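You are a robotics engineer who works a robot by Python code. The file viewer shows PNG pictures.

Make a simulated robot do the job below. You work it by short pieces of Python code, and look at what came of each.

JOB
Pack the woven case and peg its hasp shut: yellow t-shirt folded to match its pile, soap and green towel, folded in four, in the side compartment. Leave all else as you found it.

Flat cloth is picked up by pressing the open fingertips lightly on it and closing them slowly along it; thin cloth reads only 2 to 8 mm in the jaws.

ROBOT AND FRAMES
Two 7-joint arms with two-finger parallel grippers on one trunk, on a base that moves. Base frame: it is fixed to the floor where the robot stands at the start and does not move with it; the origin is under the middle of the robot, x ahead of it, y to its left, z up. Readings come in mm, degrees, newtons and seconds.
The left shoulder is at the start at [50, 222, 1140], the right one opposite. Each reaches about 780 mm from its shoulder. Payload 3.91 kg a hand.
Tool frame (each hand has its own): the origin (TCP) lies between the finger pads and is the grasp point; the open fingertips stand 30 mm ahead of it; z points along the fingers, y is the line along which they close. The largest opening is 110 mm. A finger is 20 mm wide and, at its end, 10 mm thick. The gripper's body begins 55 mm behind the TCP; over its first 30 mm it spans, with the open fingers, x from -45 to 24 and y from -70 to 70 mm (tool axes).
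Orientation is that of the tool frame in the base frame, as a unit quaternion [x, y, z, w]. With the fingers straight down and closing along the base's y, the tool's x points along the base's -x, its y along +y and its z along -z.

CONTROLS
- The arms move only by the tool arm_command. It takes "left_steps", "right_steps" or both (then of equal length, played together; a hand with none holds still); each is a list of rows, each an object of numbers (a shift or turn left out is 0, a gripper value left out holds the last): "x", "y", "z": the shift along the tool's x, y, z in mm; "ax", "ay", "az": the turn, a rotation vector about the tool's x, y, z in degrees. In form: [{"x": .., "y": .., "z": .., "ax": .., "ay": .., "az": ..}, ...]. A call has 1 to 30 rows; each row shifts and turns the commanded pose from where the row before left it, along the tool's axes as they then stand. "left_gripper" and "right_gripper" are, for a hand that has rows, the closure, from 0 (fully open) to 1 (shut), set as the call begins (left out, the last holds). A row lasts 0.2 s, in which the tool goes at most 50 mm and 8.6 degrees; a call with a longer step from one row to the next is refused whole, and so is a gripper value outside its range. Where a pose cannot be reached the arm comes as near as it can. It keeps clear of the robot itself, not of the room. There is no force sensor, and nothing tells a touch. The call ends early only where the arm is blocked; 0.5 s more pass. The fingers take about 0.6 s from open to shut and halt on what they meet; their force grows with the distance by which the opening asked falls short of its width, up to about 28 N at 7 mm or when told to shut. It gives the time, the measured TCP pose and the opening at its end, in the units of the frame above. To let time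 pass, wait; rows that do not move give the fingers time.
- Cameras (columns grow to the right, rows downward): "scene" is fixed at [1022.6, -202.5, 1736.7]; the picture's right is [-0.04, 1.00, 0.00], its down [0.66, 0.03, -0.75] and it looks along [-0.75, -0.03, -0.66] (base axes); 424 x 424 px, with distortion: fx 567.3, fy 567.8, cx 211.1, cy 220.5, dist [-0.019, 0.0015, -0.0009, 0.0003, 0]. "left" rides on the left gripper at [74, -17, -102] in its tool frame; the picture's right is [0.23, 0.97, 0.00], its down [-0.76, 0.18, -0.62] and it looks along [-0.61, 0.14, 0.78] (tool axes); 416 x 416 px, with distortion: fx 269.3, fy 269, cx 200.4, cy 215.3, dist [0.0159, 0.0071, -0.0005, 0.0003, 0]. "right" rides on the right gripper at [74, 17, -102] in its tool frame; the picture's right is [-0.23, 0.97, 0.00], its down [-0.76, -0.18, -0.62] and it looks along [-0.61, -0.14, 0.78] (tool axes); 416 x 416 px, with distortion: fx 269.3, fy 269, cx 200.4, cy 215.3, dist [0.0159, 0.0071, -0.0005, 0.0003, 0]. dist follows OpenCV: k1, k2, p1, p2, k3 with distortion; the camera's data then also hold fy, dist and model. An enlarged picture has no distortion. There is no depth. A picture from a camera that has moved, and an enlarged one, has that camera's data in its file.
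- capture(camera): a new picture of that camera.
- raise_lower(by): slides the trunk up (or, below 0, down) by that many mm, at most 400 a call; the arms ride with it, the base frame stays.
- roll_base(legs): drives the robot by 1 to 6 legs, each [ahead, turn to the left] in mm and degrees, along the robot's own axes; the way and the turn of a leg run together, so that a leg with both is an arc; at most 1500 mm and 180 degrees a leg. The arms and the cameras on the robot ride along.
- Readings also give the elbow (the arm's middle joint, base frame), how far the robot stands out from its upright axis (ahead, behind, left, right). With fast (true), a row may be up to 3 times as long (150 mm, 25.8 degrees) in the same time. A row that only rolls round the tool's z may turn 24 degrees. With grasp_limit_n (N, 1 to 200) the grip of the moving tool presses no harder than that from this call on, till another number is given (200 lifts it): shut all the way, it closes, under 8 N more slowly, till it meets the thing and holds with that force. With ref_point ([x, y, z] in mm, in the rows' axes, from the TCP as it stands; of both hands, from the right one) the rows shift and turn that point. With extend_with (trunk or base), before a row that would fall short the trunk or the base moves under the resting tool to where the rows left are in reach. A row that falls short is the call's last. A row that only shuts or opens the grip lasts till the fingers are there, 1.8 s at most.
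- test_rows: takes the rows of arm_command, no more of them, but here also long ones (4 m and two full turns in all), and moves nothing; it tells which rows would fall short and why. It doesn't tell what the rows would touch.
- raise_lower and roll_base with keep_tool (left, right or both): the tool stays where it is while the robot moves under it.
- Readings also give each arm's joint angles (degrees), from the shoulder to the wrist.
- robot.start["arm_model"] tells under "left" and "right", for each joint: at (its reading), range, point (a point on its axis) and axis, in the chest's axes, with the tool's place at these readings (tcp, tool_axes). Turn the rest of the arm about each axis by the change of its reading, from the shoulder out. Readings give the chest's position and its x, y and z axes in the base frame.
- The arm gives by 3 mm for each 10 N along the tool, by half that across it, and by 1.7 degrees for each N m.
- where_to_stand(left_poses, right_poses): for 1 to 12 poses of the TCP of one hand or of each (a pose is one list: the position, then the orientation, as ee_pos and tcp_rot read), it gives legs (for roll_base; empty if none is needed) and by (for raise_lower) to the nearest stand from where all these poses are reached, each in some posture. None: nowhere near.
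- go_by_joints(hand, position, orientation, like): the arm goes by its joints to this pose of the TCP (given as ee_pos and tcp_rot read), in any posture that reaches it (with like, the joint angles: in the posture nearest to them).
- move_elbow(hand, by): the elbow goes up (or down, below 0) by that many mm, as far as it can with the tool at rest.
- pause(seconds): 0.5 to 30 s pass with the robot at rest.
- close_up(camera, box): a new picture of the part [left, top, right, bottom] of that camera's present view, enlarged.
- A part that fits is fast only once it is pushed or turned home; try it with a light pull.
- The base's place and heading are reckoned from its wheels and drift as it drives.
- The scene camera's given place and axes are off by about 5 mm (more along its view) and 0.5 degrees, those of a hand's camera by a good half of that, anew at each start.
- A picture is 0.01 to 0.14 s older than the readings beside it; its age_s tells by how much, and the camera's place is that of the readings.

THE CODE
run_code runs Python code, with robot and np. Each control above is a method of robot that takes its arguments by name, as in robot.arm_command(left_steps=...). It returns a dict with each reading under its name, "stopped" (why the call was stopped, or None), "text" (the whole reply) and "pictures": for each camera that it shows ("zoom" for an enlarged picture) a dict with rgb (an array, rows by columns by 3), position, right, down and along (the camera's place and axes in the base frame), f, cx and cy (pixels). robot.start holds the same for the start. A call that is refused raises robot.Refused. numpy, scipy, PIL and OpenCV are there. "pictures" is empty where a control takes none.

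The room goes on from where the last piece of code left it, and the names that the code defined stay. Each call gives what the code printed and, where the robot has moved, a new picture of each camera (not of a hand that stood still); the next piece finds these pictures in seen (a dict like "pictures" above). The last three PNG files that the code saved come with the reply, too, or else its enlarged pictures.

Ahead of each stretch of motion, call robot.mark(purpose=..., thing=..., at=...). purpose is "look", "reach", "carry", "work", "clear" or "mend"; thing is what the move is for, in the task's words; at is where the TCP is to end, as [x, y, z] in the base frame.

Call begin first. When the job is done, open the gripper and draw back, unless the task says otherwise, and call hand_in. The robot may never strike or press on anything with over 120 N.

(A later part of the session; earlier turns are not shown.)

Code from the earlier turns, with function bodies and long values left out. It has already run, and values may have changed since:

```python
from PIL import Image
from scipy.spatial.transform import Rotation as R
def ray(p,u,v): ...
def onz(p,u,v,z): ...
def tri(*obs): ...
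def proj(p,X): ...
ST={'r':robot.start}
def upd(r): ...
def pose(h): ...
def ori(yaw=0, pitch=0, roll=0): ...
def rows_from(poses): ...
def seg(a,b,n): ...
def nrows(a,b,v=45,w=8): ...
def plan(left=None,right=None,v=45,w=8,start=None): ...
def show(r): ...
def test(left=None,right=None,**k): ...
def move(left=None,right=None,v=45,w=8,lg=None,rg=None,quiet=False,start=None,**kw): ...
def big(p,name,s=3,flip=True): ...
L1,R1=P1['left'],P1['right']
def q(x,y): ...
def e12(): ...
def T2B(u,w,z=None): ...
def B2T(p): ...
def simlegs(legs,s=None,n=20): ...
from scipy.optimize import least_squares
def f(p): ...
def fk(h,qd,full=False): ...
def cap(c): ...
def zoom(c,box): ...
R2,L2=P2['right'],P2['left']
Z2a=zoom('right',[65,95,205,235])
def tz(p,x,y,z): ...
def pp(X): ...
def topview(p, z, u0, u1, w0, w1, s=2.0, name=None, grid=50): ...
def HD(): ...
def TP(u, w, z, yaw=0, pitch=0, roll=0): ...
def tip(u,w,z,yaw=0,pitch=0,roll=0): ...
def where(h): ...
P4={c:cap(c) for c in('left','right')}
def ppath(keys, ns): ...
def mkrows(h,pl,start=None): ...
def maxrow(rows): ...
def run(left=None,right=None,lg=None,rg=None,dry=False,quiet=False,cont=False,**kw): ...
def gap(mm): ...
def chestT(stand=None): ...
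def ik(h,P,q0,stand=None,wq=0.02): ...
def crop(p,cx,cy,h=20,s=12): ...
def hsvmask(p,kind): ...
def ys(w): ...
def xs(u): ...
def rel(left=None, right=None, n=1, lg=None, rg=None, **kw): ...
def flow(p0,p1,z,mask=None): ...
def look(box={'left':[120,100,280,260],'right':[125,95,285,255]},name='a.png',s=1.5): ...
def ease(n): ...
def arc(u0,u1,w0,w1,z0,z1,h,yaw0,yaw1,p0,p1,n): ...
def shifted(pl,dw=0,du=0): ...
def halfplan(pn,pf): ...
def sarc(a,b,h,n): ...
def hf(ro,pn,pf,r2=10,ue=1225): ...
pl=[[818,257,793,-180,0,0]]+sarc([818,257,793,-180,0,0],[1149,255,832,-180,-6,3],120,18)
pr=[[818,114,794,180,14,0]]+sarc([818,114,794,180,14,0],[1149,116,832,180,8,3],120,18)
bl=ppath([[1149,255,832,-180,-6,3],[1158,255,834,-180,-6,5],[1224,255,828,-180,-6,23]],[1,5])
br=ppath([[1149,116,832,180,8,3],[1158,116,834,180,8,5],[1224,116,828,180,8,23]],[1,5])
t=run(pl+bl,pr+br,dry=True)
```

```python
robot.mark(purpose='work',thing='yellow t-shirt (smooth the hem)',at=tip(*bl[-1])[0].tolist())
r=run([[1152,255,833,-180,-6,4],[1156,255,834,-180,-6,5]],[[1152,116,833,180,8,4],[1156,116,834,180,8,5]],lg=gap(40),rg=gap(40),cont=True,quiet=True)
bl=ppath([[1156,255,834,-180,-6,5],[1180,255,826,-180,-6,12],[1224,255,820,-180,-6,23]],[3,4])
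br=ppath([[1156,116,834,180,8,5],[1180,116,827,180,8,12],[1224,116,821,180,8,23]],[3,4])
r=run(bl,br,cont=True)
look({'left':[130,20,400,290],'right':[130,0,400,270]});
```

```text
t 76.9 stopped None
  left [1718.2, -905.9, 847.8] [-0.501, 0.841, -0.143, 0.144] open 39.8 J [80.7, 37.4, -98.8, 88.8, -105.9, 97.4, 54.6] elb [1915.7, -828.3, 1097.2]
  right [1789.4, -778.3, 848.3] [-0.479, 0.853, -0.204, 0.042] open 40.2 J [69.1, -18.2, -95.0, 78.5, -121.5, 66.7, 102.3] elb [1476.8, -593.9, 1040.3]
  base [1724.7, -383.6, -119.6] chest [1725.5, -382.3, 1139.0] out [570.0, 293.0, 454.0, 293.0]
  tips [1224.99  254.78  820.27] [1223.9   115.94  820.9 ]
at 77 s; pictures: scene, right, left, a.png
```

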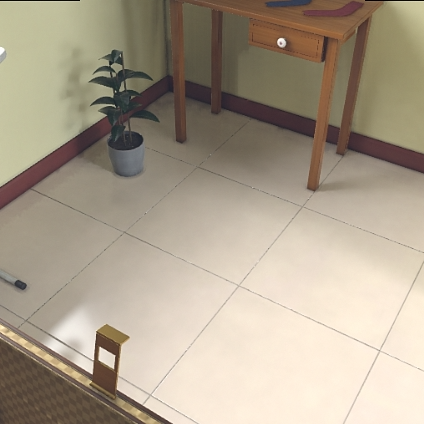

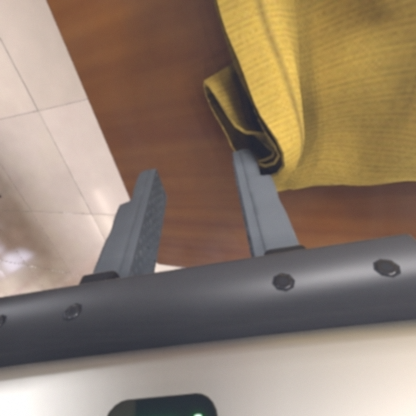

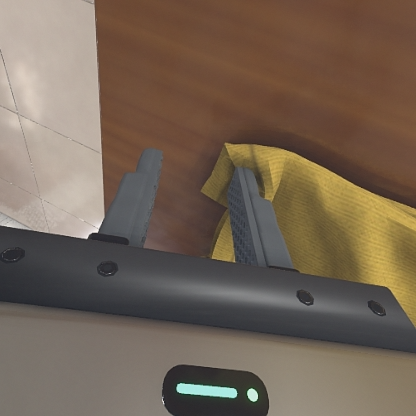

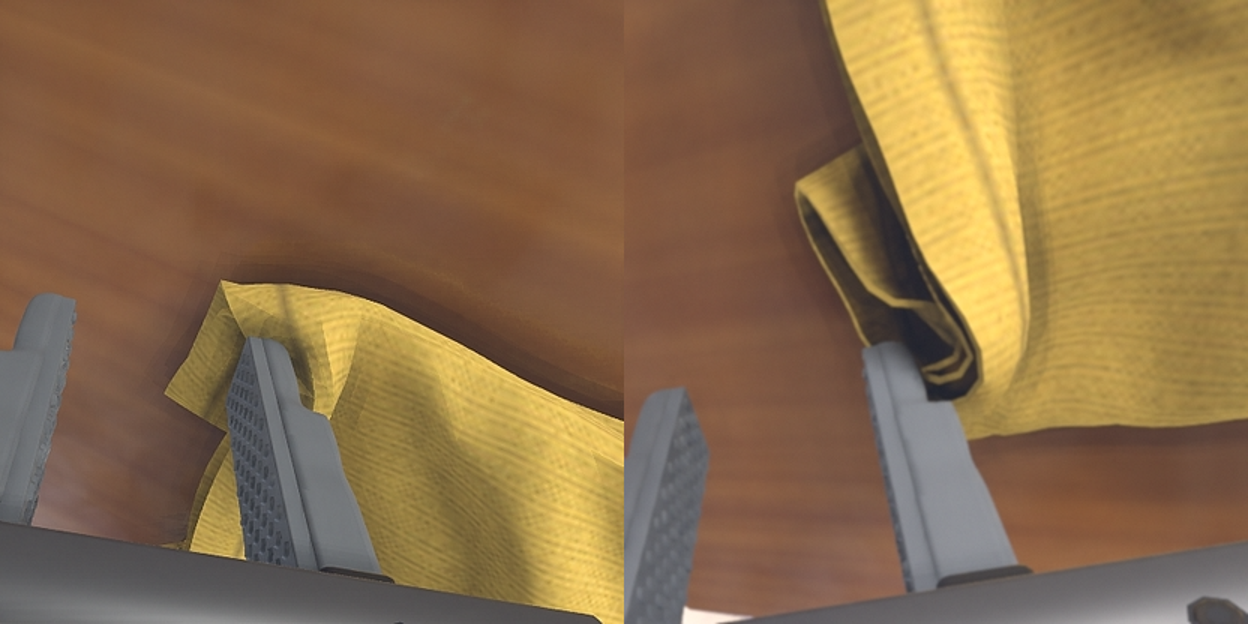

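```python
robot.mark(purpose='clear',thing='yellow t-shirt',at=tip(1090,255,960,-180,0,0)[0].tolist())
pl=ppath([[1224,255,820,-180,-6,23],[1226,255,870,-180,-6,23],[1085,262,960,-180,0,0]],[3,6])
pr=ppath([[1224,116,821,180,8,23],[1226,116,870,180,8,23],[1085,112,945,180,14,0]],[3,6])
r=run(pl,pr,cont=True)
P18={c:cap(c) for c in('left','right')}
Image.fromarray(np.hstack([topview(P18['left'],805,960,1280,40,340,2),topview(P18['right'],805,960,1280,40,340,2)])).save('b.png')
look({'left':[40,0,310,270],'right':[40,0,310,270]});
```

```text
t 79.4 stopped None
  left [1606.0, -844.8, 989.1] [-0.502, 0.865, 0.0, -0.001] open 39.8 J [90.1, 32.8, -82.9, 95.0, -89.4, 97.0, 62.3] elb [1889.0, -834.6, 1141.4]
  right [1679.1, -709.0, 972.3] [-0.498, 0.858, -0.062, -0.107] open 40.2 J [90.1, -8.9, -86.9, 101.3, -102.7, 97.7, 109.1] elb [1421.6, -602.4, 1143.8]
  base [1724.7, -383.6, -119.6] chest [1725.5, -382.4, 1139.9] out [562.0, 293.0, 430.0, 293.0]
  tips [1085.73  260.33  959.1 ] [1082.22  113.46  943.22]
at 79 s; pictures: scene, right, left, b.png, a.png
```

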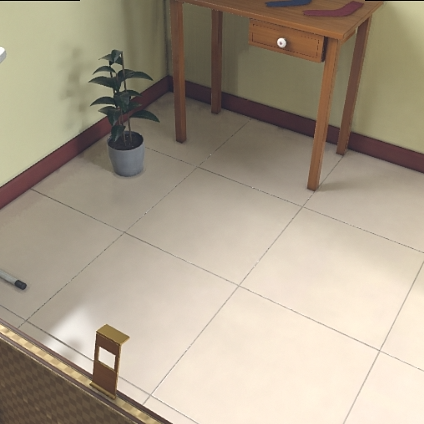

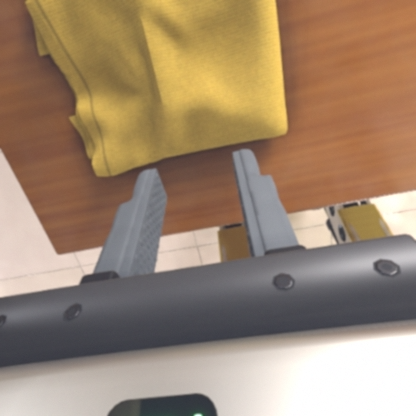

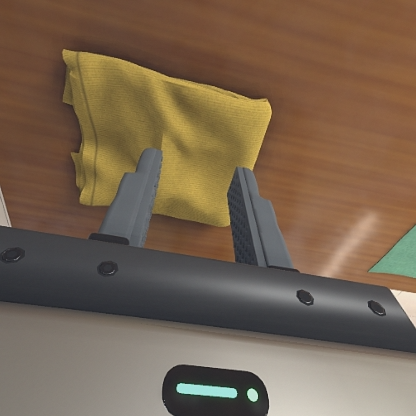

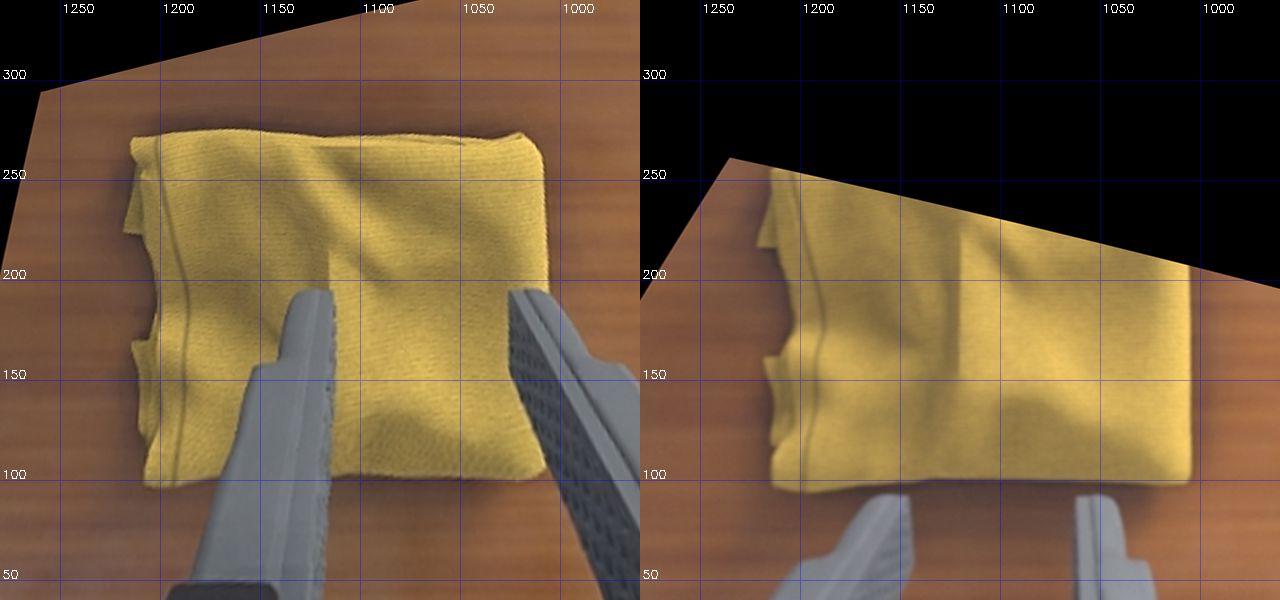

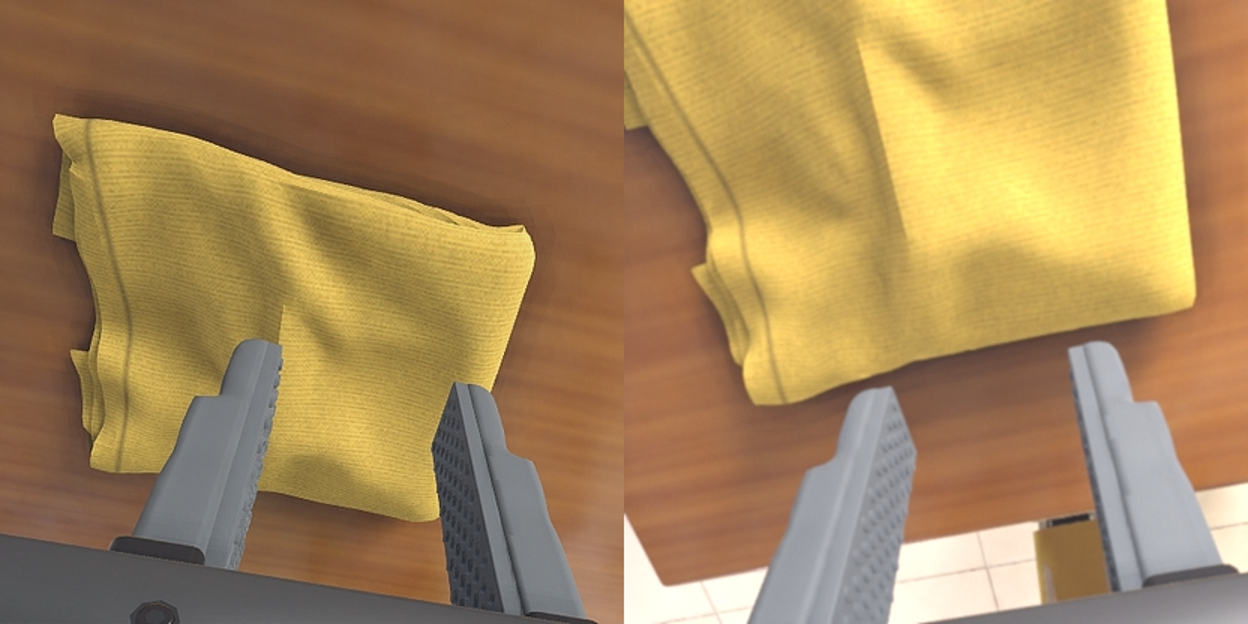

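```python
ZT=779.5
foot=tz(Z2a,930,15,ZT); print('foot',foot)
for z in(860,870,880,890): print(z,tz(Z2a,917,185,z))
foot2=B2T(onz(P4['right'],255,110,ZT)); print(foot2)
Image.fromarray(np.hstack([topview(R2,870,0,520,0,660,1.25),topview(P4['right'],870,0,520,0,660,1.25)])).save('a.png')
Image.fromarray(np.hstack([topview(R2,825,60,420,40,400,1.8),topview(P4['right'],825,60,420,40,400,1.8)])).save('b.png')
print('lid',B2T(tri((L1,*q(455,500)),(R1,*q(1247,300)))[0]),B2T(tri((L1,*q(502,266)),(R1,*q(1075,57)))[0]),B2T(tri((L1,*q(510,224)),(R1,*q(1033,17)))[0]))
```

```text
foot [390.9   57.42 779.5 ]
860 [389.46  65.48 860.  ]
870 [391.65  61.48 870.  ]
880 [393.85  57.48 880.  ]
890 [396.05  53.48 890.  ]
[396.08  58.95 779.5 ]
lid [  32.63   72.22 1151.31] [ 82.56  70.18 863.98] [110.33  69.21 778.84]
at 79 s; pictures: a.png, b.png
```

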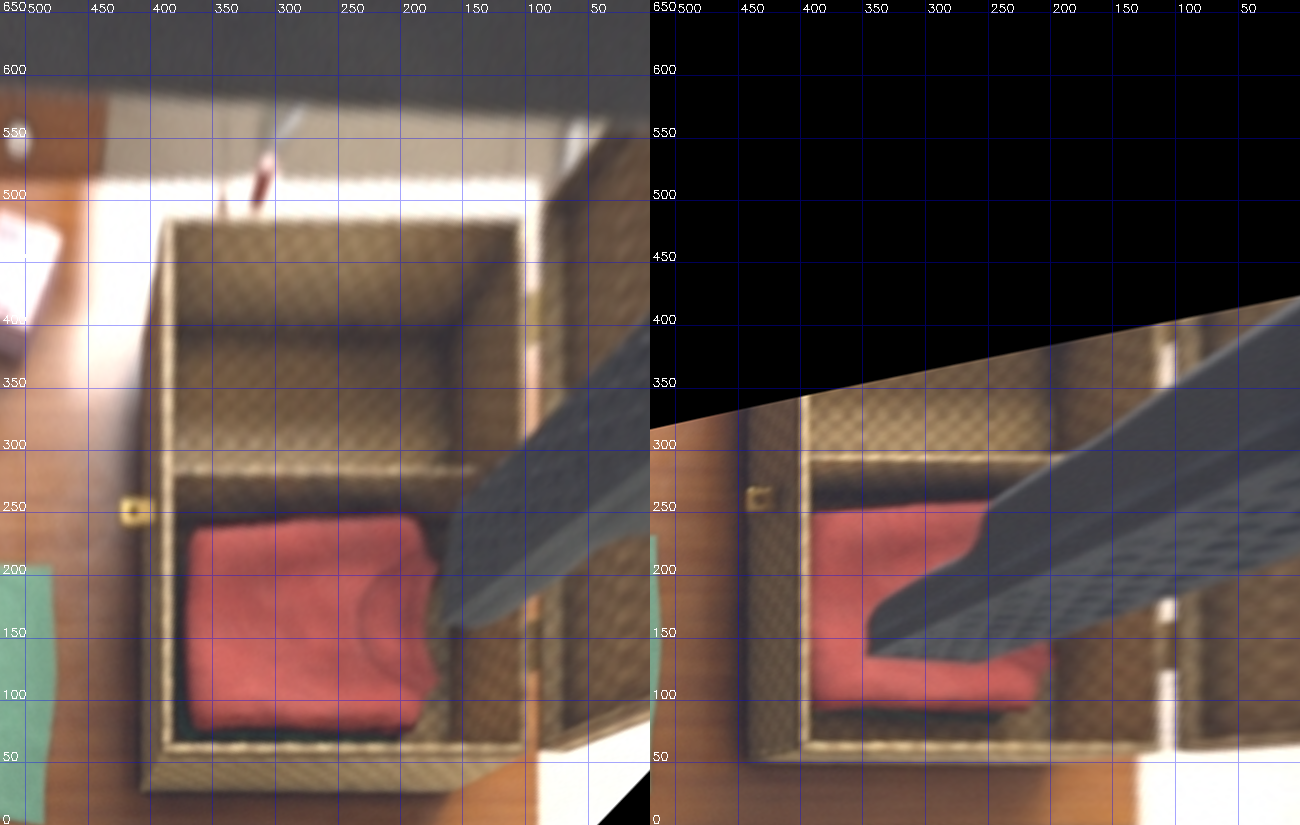

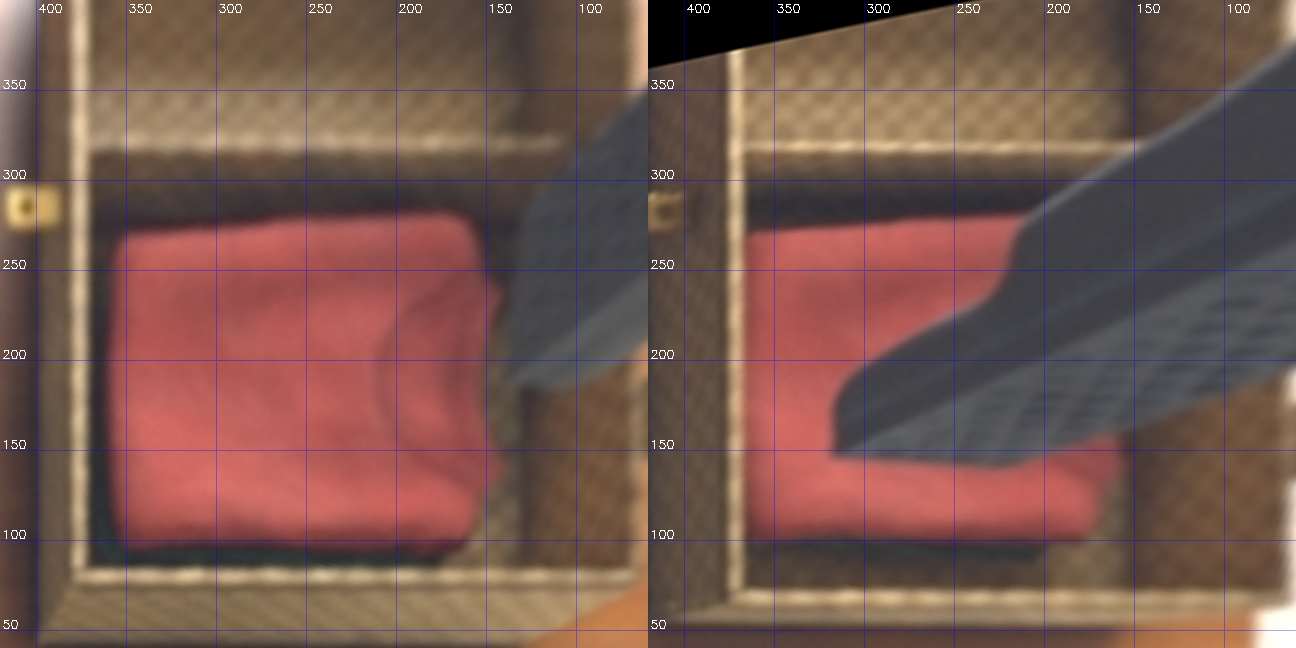

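```python
robot.mark(purpose='reach',thing='folded yellow t-shirt',at=tip(1023,253,793,-180,-2,8)[0].tolist())
pl=ppath([[1085,262,960,-180,0,0],[1023,253,835,-180,-2,8],[1023,253,792,-180,-2,8]],[4,4])
pr=ppath([[1085,112,945,180,14,0],[1023,119,837,180,15,8],[1023,119,794,180,15,8]],[4,4])
t=run(pl,pr,dry=True)
if 'every row' in t['text']:
    r=run(pl,pr,cont=True,lg=gap(46),rg=gap(46))
    look({'left':[110,80,310,280],'right':[110,80,310,280]});
```

```text
{'left': (8, (np.float64(35.5), np.float64(2.1))), 'right': (8, (np.float64(31.8), np.float64(2.0)))}
every row is in reach
t 81.3 stopped None
  left [1551.3, -805.8, 821.6] [-0.503, 0.861, -0.049, 0.05] open 46.5 J [76.0, 15.6, -95.1, 80.8, -103.1, 87.2, 67.2] elb [1809.3, -814.6, 1068.2]
  right [1618.1, -681.5, 821.4] [-0.489, 0.86, -0.123, -0.079] open 46.0 J [74.2, 8.2, -104.5, 112.8, -128.0, 79.1, 112.2] elb [1347.0, -554.3, 1055.6]
  base [1724.7, -383.6, -119.6] chest [1726.7, -383.2, 1140.9] out [559.0, 293.0, 345.0, 308.0]
  tips [1022.98  252.27  791.89] [1019.49  120.08  792.68]
at 81 s; pictures: scene, right, left, a.png
```

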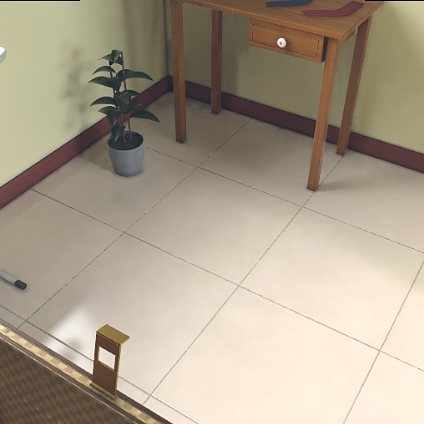

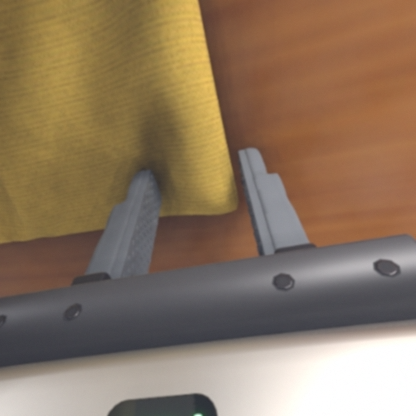

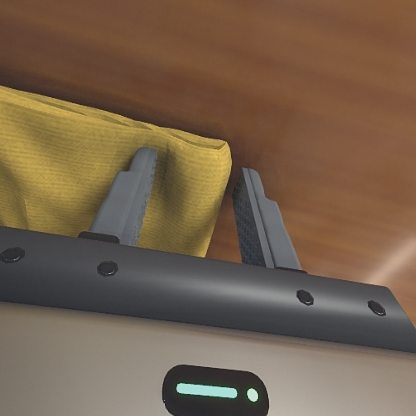

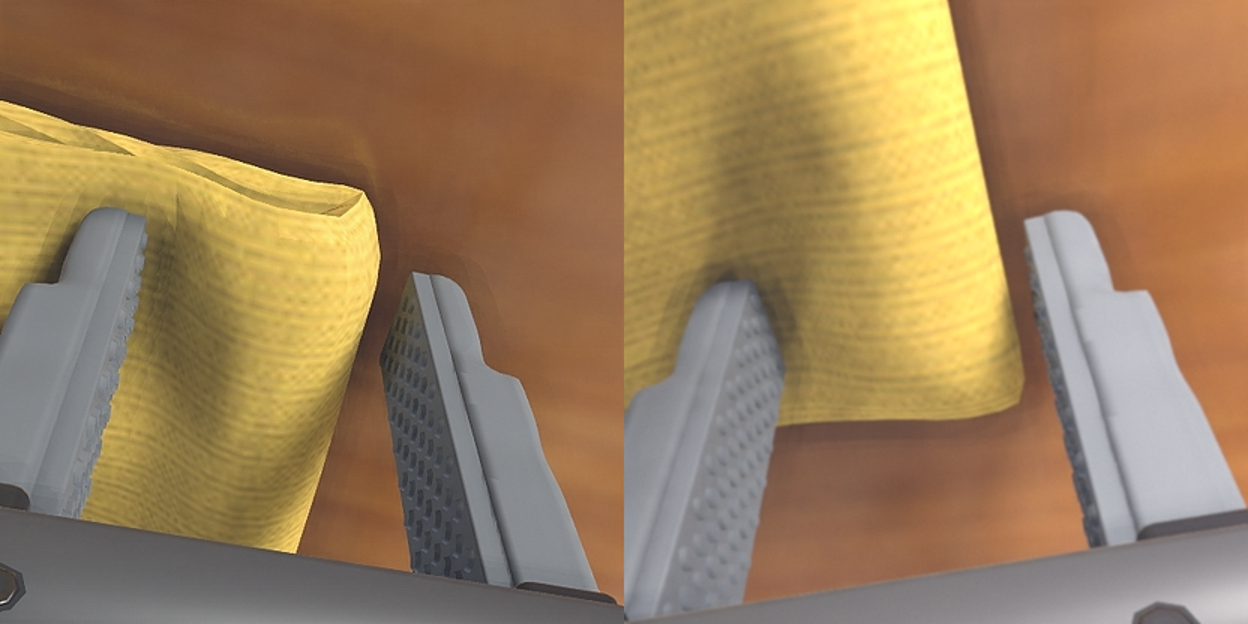

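```python
rel([1,0,-4],[4,0,-4])
rel([0,0,0],[0,0,0],n=2,lg=1,rg=1,grasp_limit_n=7)
look({'left':[110,80,310,280],'right':[110,80,310,280]});
```

```text
t 81.9 None tips [1023.83  252.36  788.39] [1024.27  120.59  789.98] open 46.5 46.0
t 85.4 None tips [1023.88  252.42  790.01] [1025.17  118.81  791.17] open 13.0 9.2
at 86 s; pictures: scene, right, left, a.png
```

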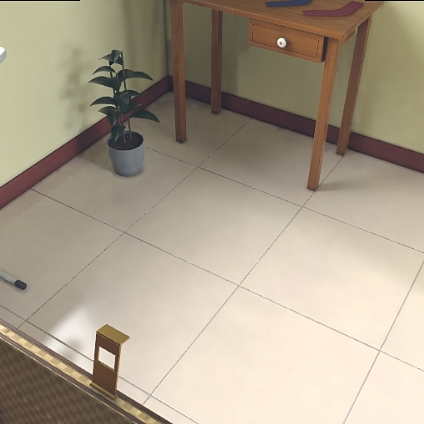

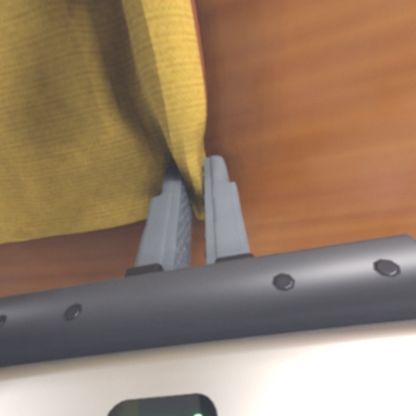

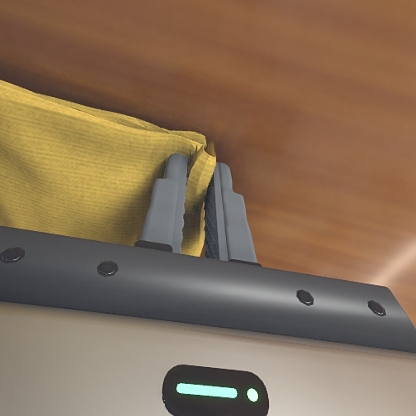

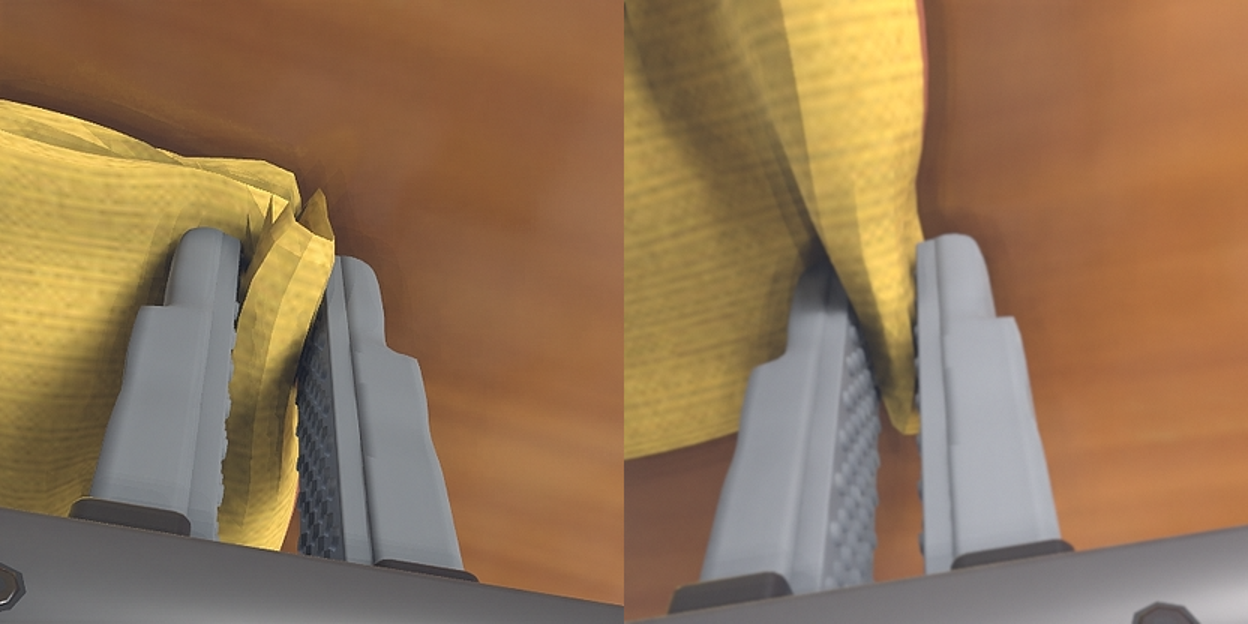

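```python
def stand_now():
    x,y,h=ST['r']['robot x, y, heading']; t=B2T([x,y]); return np.array([t[0],t[1],(h-HD()+180)%360-180])
def xfer(P,frm,to=None):
    # pose P as it is held at stand frm -> the same arm pose at stand to
    to=stand_now() if to is None else to
    Rz=R.from_euler('z',to[2]-frm[2],degrees=True)
    return (T2B(to[0],to[1],0)+Rz.apply(P[0]-T2B(frm[0],frm[1],0)), Rz*P[1])
SC=np.array([450,-215,-35.])
cl=xfer(tip(235,254,1120,-180,-2,-10),SC); cr=xfer(tip(235,121,1120,180,15,-10),SC)
up_l=ppath([[1024,253,788,-180,-2,8],[1040,253,830,-180,-2,6],[1085,253,1010,-180,-2,0]],[3,7])
up_r=ppath([[1024,120,790,180,15,8],[1040,120,831,180,15,6],[1085,120,1010,180,15,0]],[3,7])
Ll=[tip(*p) for p in up_l]+seg(tip(*up_l[-1]),cl,8); Lr=[tip(*p) for p in up_r]+seg(tip(*up_r[-1]),cr,8)
run(Ll,Lr,dry=True)
lay=[[165,1060,-20],[170,1010,-20],[260,920,-25],[345,850,-25],[385,850,15]]
run([cl]+[xfer(tip(u,254,z,-180,-2,ro),SC) for u,z,ro in lay],[cr]+[xfer(tip(u,121,z,180,15,ro),SC) for u,z,ro in lay],dry=True)
def endstand(legs):
    o=simlegs(legs); return np.array([np.r_[B2T(p[:2]),(p[2]-HD()+180)%360-180] for p in o])
def f(p):
    o=endstand([[-130,-45],[p[0],-55],[p[1],0],[p[2],65],[120,0]]); return np.r_[o[-1,:2]-SC[:2],(p[0]-150)*.02,(p[2]-120)*.02]
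s=least_squares(f,[150,300,150]).x; print(s)
legs=[[-130,-45],[s[0],-55],[s[1],0],[s[2],65],[120,0]]
for p in endstand(legs)[::5]:
    print(p.round(),'far hand',B2T(xfer(tip(235,254,1120),SC,p)[0]).round())
```

```text
{'left': (18, (np.float64(26.7), np.float64(4.5))), 'right': (18, (np.float64(26.5), np.float64(4.5)))}
every row is in reach
{'left': (6, (np.float64(336.3), np.float64(40.0))), 'right': (6, (np.float64(340.9), np.float64(40.0)))}
every row is in reach
[111.66 326.74  76.07]
[ 961. -206.   -2.] far hand [1034.  305. 1150.]
[ 966. -238.  -14.] far hand [ 938.  277. 1150.]
[ 976. -269.  -25.] far hand [ 848.  231. 1150.]
[ 993. -297.  -36.] far hand [ 770.  169. 1150.]
[1006. -313.  -48.] far hand [ 692.   97. 1150.]
[ 983. -296.  -61.] far hand [ 581.   27. 1150.]
[ 957. -286.  -75.] far hand [ 490.  -67. 1150.]
[ 929. -282.  -89.] far hand [ 424. -181. 1150.]
[ 891. -287. -100.] far hand [ 375. -284. 1150.]
[ 811. -301. -100.] far hand [ 295. -298. 1150.]
[ 730. -315. -100.] far hand [ 214. -312. 1150.]
[ 650. -329. -100.] far hand [ 134. -326. 1150.]
[ 582. -341.  -97.] far hand [  67. -309. 1150.]
[ 563. -341.  -80.] far hand [  77. -166. 1150.]
[ 545. -335.  -64.] far hand [ 128.  -31. 1150.]
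[ 529. -325.  -48.] far hand [ 214.   84. 1150.]
[ 515. -308.  -35.] far hand [ 300.  161. 1150.]
[ 498. -284.  -35.] far hand [ 283.  185. 1150.]
[ 481. -259.  -35.] far hand [ 266.  210. 1150.]
[ 464. -235.  -35.] far hand [ 249.  234. 1150.]
at 86 s; pictures: scene
```

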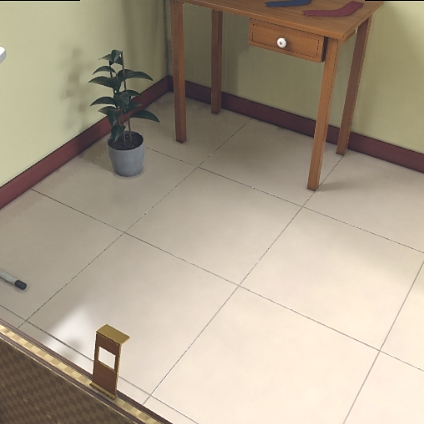

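```python
robot.mark(purpose='carry',thing='folded yellow t-shirt',at=cl[0].tolist())
r=run(Ll,Lr,lg=1,rg=1,grasp_limit_n=25,cont=True)
look({'left':[70,20,330,280],'right':[70,20,330,280]});
```

```text
t 90.3 stopped None
  left [1561.1, -871.7, 1150.8] [0.736, -0.67, -0.074, 0.054] open 8.1 J [107.5, 24.7, -79.0, 73.6, -76.5, 101.5, 88.3] elb [1857.0, -818.9, 1227.3]
  right [1545.0, -730.0, 1147.9] [0.738, -0.656, 0.038, 0.152] open 6.5 J [114.9, 12.9, -80.4, 98.6, -81.5, 99.3, 50.7] elb [1335.6, -525.2, 1266.1]
  base [1724.7, -383.6, -119.6] chest [1725.6, -384.2, 1139.7] out [572.0, 293.0, 397.0, 323.0]
  tips [1054.98  308.02 1121.3 ] [ 976.34  199.87 1119.37]
at 91 s; pictures: scene, right, left, a.png
```

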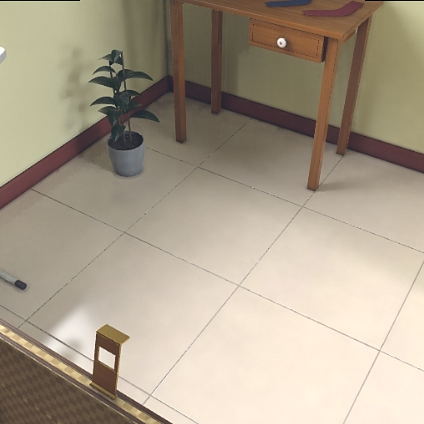

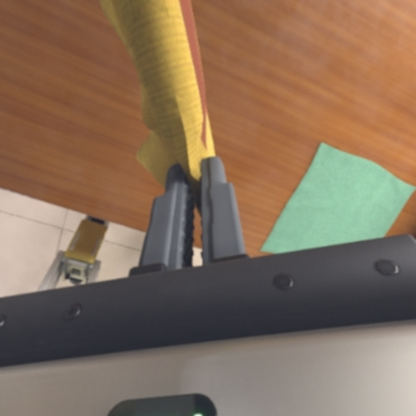

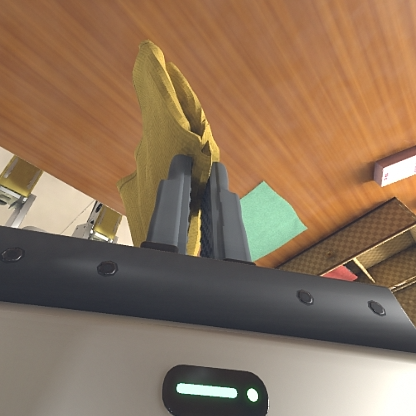

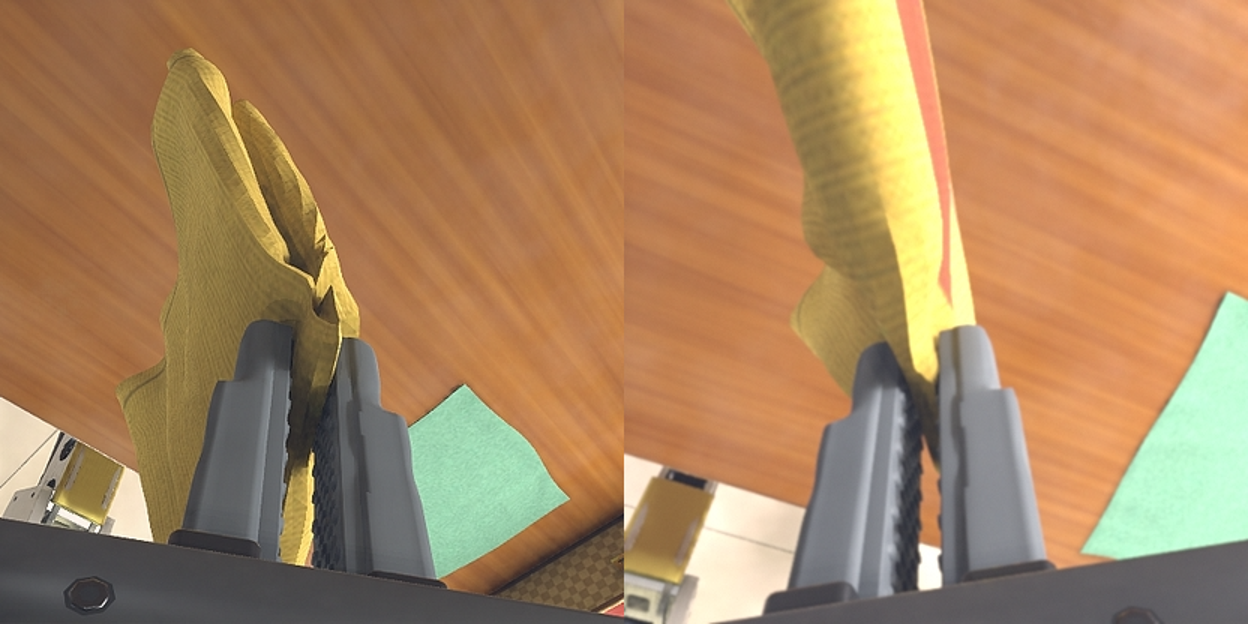

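```python
robot.mark(purpose='carry',thing='folded yellow t-shirt',at=tip(235,254,1120,-180,-2,-10)[0].tolist())
r=upd(robot.roll_base(legs=[[round(a),b] for a,b in legs])); show(r); print(stand_now(),where('left'),where('right'))
LAST={}
P19={c:cap(c) for c in('left','right')}
Image.fromarray(np.hstack([topview(P19['left'],873,40,460,0,420,1.5),topview(P19['right'],873,40,460,0,420,1.5)])).save('b.png')
look({'left':[0,0,300,300],'right':[0,0,300,300]});
```

```text
t 101.6 stopped None
  left [863.1, -428.3, 1148.2] [-0.497, 0.863, 0.087, -0.025] open 7.2 J [107.4, 24.5, -79.0, 73.2, -76.5, 101.7, 87.9] elb [1136.4, -555.7, 1227.7]
  right [932.3, -302.8, 1145.6] [-0.505, 0.849, 0.01, -0.153] open 6.4 J [114.8, 12.9, -80.4, 98.4, -81.5, 99.3, 50.5] elb [883.3, -15.7, 1266.7]
  base [1281.0, -123.4, -155.1] chest [1280.4, -125.5, 1139.7] out [576.0, 293.0, 397.0, 323.0]
[ 446.85 -206.44  -35.5 ] [ 228.85  263.74 1118.69] [ 227.26  129.37 1117.01]
at 103 s; pictures: scene, right, left, b.png, a.png
```

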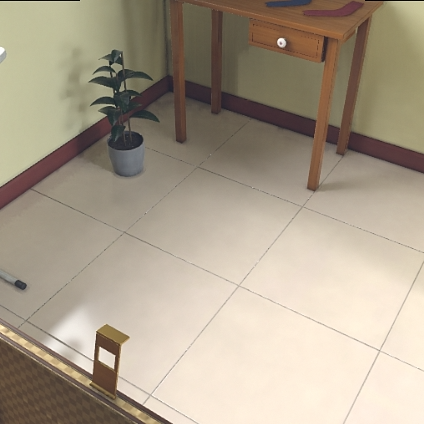

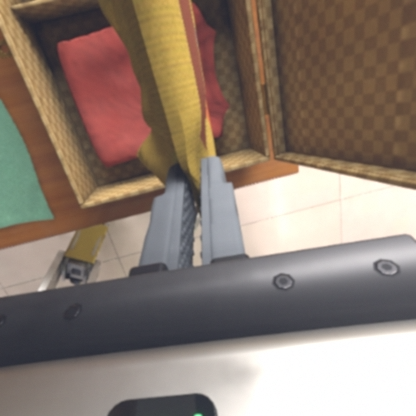

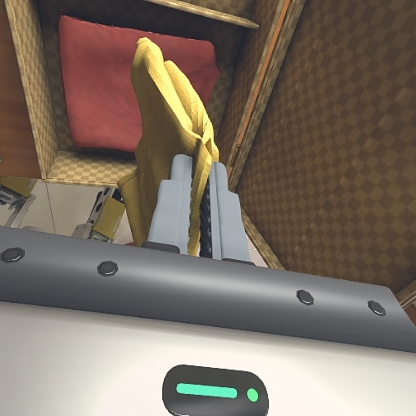

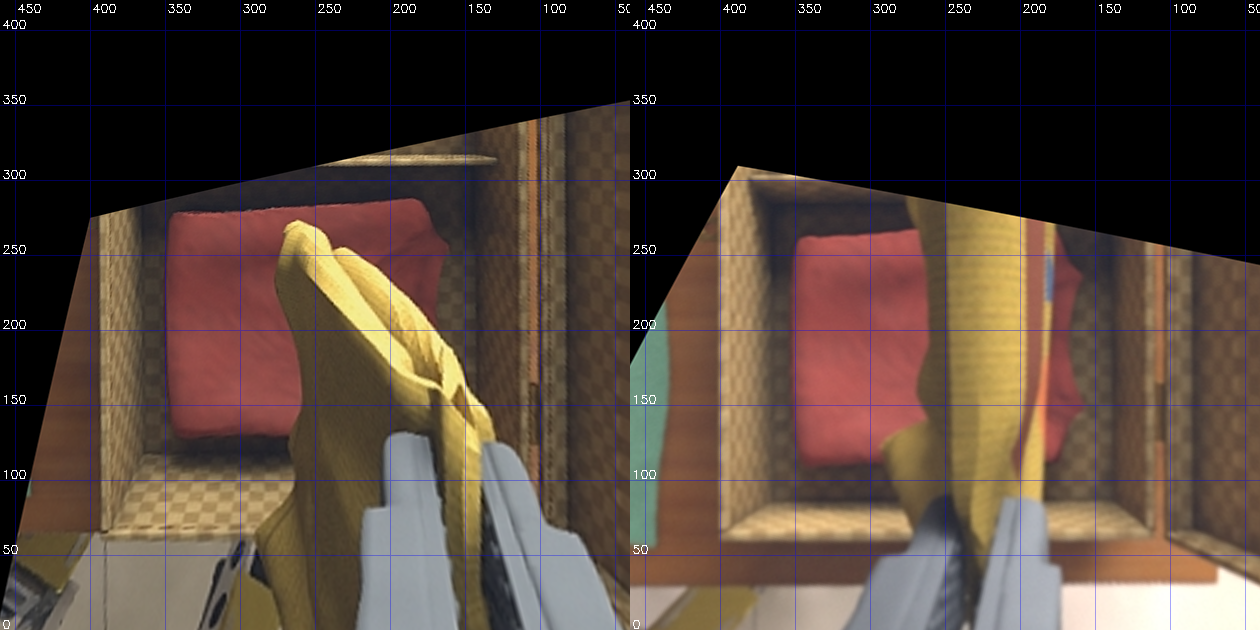

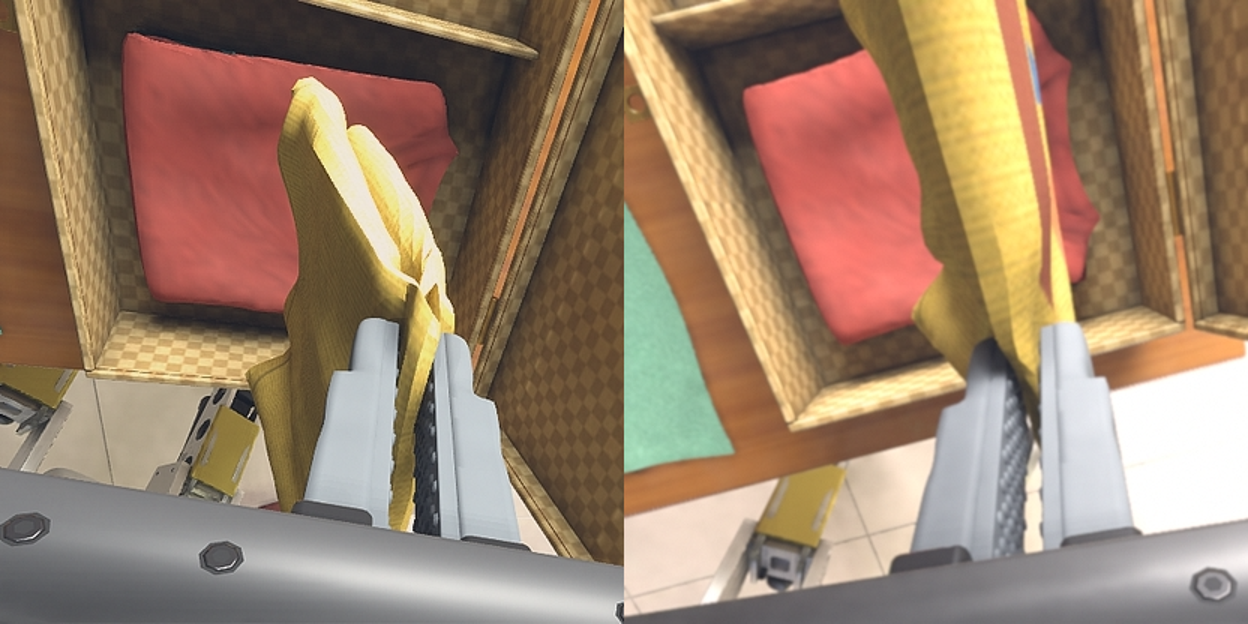

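```python
ZL=zoom('left',[0,0,300,300]);ZR=zoom('right',[0,0,300,300])
def zl(x,y): return (ZL,(x+.5)/1.5-.5,(y+.5)/1.5-.5)
def zr(x,y): return (ZR,(x-624+.5)/1.5-.5,(y+.5)/1.5-.5)
def T3(*o): 
    X,e=tri(*o); return B2T(X).round(1),np.round(e,1)
print('pile far front',T3(zl(127,36),zr(747,90)))
print('pile near front',T3(zl(152,300),zr(843,342)))
print('collar far',T3(zl(458,152),zr(1071,66)))
print('rim corner',T3(zl(85,376),zr(792,430)))
print('floor corner',T3(zl(121,311),zr(823,386)))
print('hem near corner',T3(zl(247,370),zr(914,317)))
for z in(810,820,830): print(z,[B2T(onz(*zl(*a),z)).round() for a in((127,36),(152,300),(458,152),(440,87))],[B2T(onz(*zr(*a),z)).round() for a in((747,90),(843,342),(1071,66),(1099,217),(1082,278))])
for z in(905,915,925): print(z,B2T(onz(*zl(305,80),z)),B2T(onz(*zl(360,126),z)))
print('divider',[B2T(onz(*zl(535,55),z)).round() for z in(830,845,860)],[B2T(onz(*zr(655,22),z)).round() for z in(830,845,860)])
```

```text
pile far front (array([354.6, 270.8, 834.2]), array([0.6, 0.6]))
pile near front (array([353.2, 106.1, 833. ]), array([0.5, 0.5]))
collar far (array([146.9, 244.4, 820.6]), array([0.9, 0.9]))
rim corner (array([395. ,  62.7, 876.9]), array([1.8, 1.8]))
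floor corner (array([387.5,  71.7, 797.8]), array([3.5, 3.5]))
hem near corner (array([281.4, 124.9, 939.6]), array([1.8, 1.8]))
810 [array([359., 267., 810.]), array([357.,  93., 810.]), array([143., 242., 810.]), array([166., 279., 810.])] [array([362., 277., 810.]), array([360., 103., 810.]), array([146., 246., 810.]), array([144., 146., 810.]), array([166., 106., 810.])]
820 [array([357., 268., 820.]), array([355.,  99., 820.]), array([146., 244., 820.]), array([169., 280., 820.])] [array([359., 274., 820.]), array([357., 104., 820.]), array([148., 244., 820.]), array([146., 147., 820.]), array([167., 107., 820.])]
830 [array([355., 270., 830.]), array([353., 105., 830.]), array([149., 247., 830.]), array([171., 282., 830.])] [array([356., 272., 830.]), array([355., 106., 830.]), array([150., 243., 830.]), array([148., 147., 830.]), array([169., 108., 830.])]
905 [258.09 281.38 905.  ] [227.53 266.08 905.  ]
915 [258.47 283.09 915.  ] [228.81 268.24 915.  ]
925 [258.85 284.81 925.  ] [230.09 270.41 925.  ]
divider [array([115., 311., 830.]), array([121., 312., 845.]), array([126., 313., 860.])] [array([394., 316., 830.]), array([389., 311., 845.]), array([383., 305., 860.])]
at 108 s; pictures: 192_zoom.png, 193_zoom.png
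```

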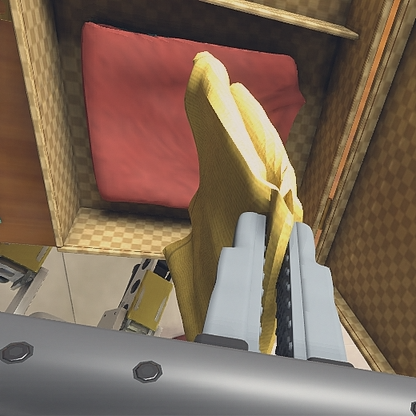

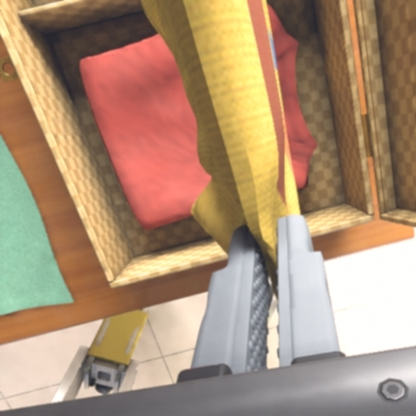

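```python
def both(keys,ns,wl=257.5,wr=124.5,pf=-2,pn=15):
    k=[[u,0,z,0,0,ro] for u,z,ro in keys]; p=ppath(k,ns)
    return [[a[0],wl,a[2],-180,pf,a[5]] for a in p],[[a[0],wr,a[2],180,pn,a[5]] for a in p]
pl=ppath([[229,263.7,1118.7,-180,-2,-10],[145,257.5,1062,-180,-2,-28]],[7]);pr=ppath([[227,129.4,1117,180,15,-10],[145,124.5,1062,180,15,-28]],[7])
a,b=both([(145,1062,-28),(140,1012,-28),(200,995,-30),(250,955,-30),(300,905,-30),(333,866,-30)],[2,2,2,2,2])
t=run(pl+a,pr+b,dry=True)
if 'every row' in t['text']:
    robot.mark(purpose='carry',thing='folded yellow t-shirt',at=tip(*a[-1])[0].tolist())
    r=run(pl,pr)
    Z=look({'left':[0,0,300,300],'right':[0,0,300,300]}); ZL,ZR=Z['left'],Z['right']
```

```text
{'left': (17, (np.float64(35.4), np.float64(2.6))), 'right': (17, (np.float64(35.4), np.float64(2.7)))}
every row is in reach
t 113.8 stopped None
  left [802.9, -384.0, 1090.6] [-0.484, 0.841, 0.216, -0.108] open 7.1 J [97.0, 24.3, -77.9, 79.1, -85.1, 78.0, 90.9] elb [1123.4, -561.0, 1176.8]
  right [873.6, -263.1, 1088.3] [-0.511, 0.817, 0.141, -0.23] open 6.4 J [113.2, 17.8, -92.3, 107.6, -96.5, 100.3, 47.8] elb [870.9, 8.4, 1253.1]
  base [1281.0, -123.4, -155.1] chest [1283.2, -123.5, 1140.6] out [592.0, 293.0, 395.0, 345.0]
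  tips [ 145.83  255.34 1064.1 ] [ 148.14  124.07 1062.66]
at 115 s; pictures: scene, right, left, a.png
```

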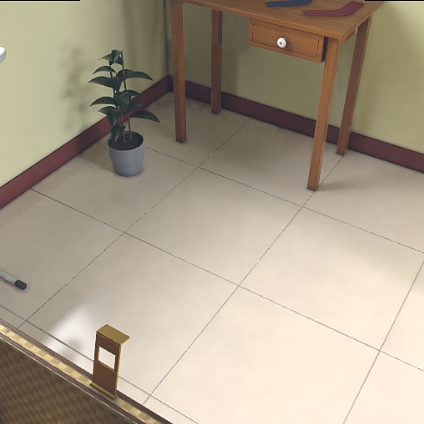

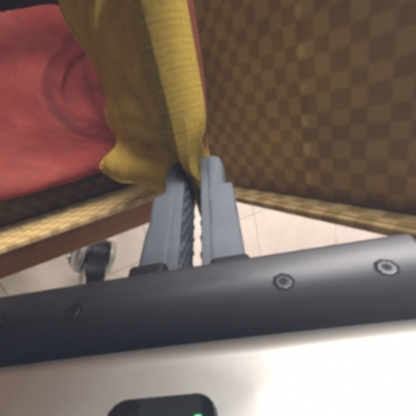

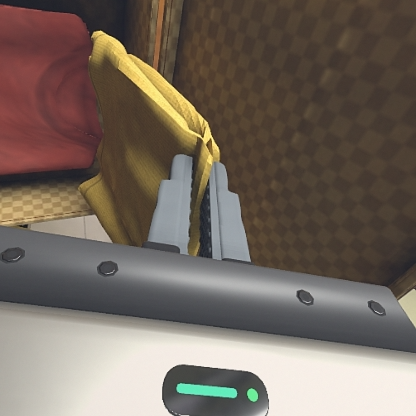

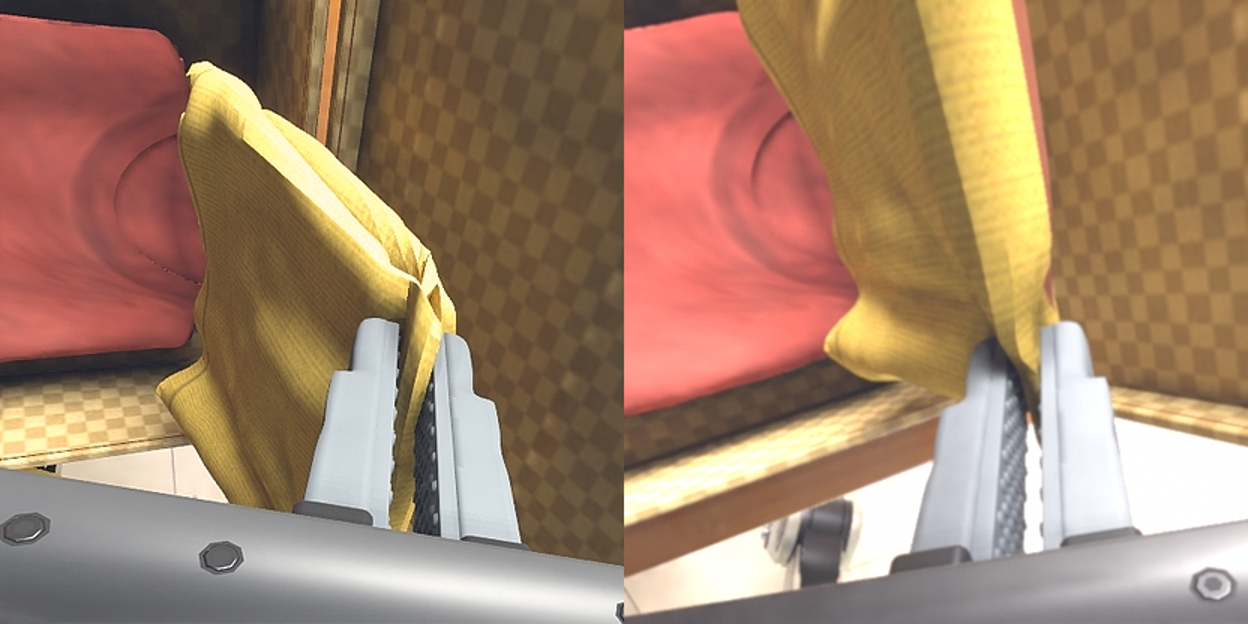

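```python
print('hem near corner',T3(zl(157,390),zr(824,346)))
for z in(870,880,890): print(z,[B2T(onz(*zl(*a),z)).round() for a in((195,66),(180,125),(205,260),(198,330),(262,108))])
print('lid rim',[B2T(onz(*zr(1200,425),z)).round() for z in (950,1000,1050)])
```

```text
hem near corner (array([193.9, 120.5, 889.6]), array([2.4, 2.4]))
870 [array([164., 278., 870.]), array([171., 254., 870.]), array([161., 189., 870.]), array([165., 146., 870.]), array([134., 265., 870.])]
880 [array([166., 279., 880.]), array([173., 256., 880.]), array([163., 194., 880.]), array([167., 153., 880.]), array([137., 267., 880.])]
890 [array([168., 281., 890.]), array([174., 259., 890.]), array([165., 199., 890.]), array([169., 159., 890.]), array([140., 270., 890.])]
lid rim [array([ 19.,  26., 950.]), array([  56.,   53., 1000.]), array([  92.,   80., 1050.])]
at 115 s; pictures: none, as the robot has not moved
```

```python
a,b=both([(145,1062,-28),(137,1035,-30),(138,1012,-30),(170,1003,-30),(215,980,-30),(262,942,-30),(303,898,-30)],[2,2,2,2,3,3])
r=run(a,b,cont=True)
Z=look({'left':[130,0,416,286],'right':[130,0,416,286]})
P20={c:cap(c) for c in('left','right')}
Image.fromarray(np.hstack([topview(P20['left'],848,80,420,40,380,1.8),topview(P20['right'],848,80,420,40,380,1.8)])).save('b.png')
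```

```text
t 118.4 stopped None
  left [939.9, -463.4, 927.1] [-0.481, 0.837, 0.233, -0.116] open 7.1 J [75.9, 58.4, -82.3, 112.7, -95.7, 58.9, 87.9] elb [1282.0, -637.8, 1099.7]
  right [1010.1, -338.2, 924.9] [-0.508, 0.812, 0.157, -0.24] open 6.4 J [96.5, -13.1, -104.8, 101.3, -108.1, 98.6, 75.6] elb [926.5, -141.4, 1164.2]
  base [1281.0, -123.4, -155.1] chest [1283.1, -123.4, 1140.6] out [500.0, 293.0, 530.0, 293.0]
  tips [303.16 256.6  901.17] [302.9  121.98 899.84]
at 119 s; pictures: scene, right, left, a.png, b.png
```

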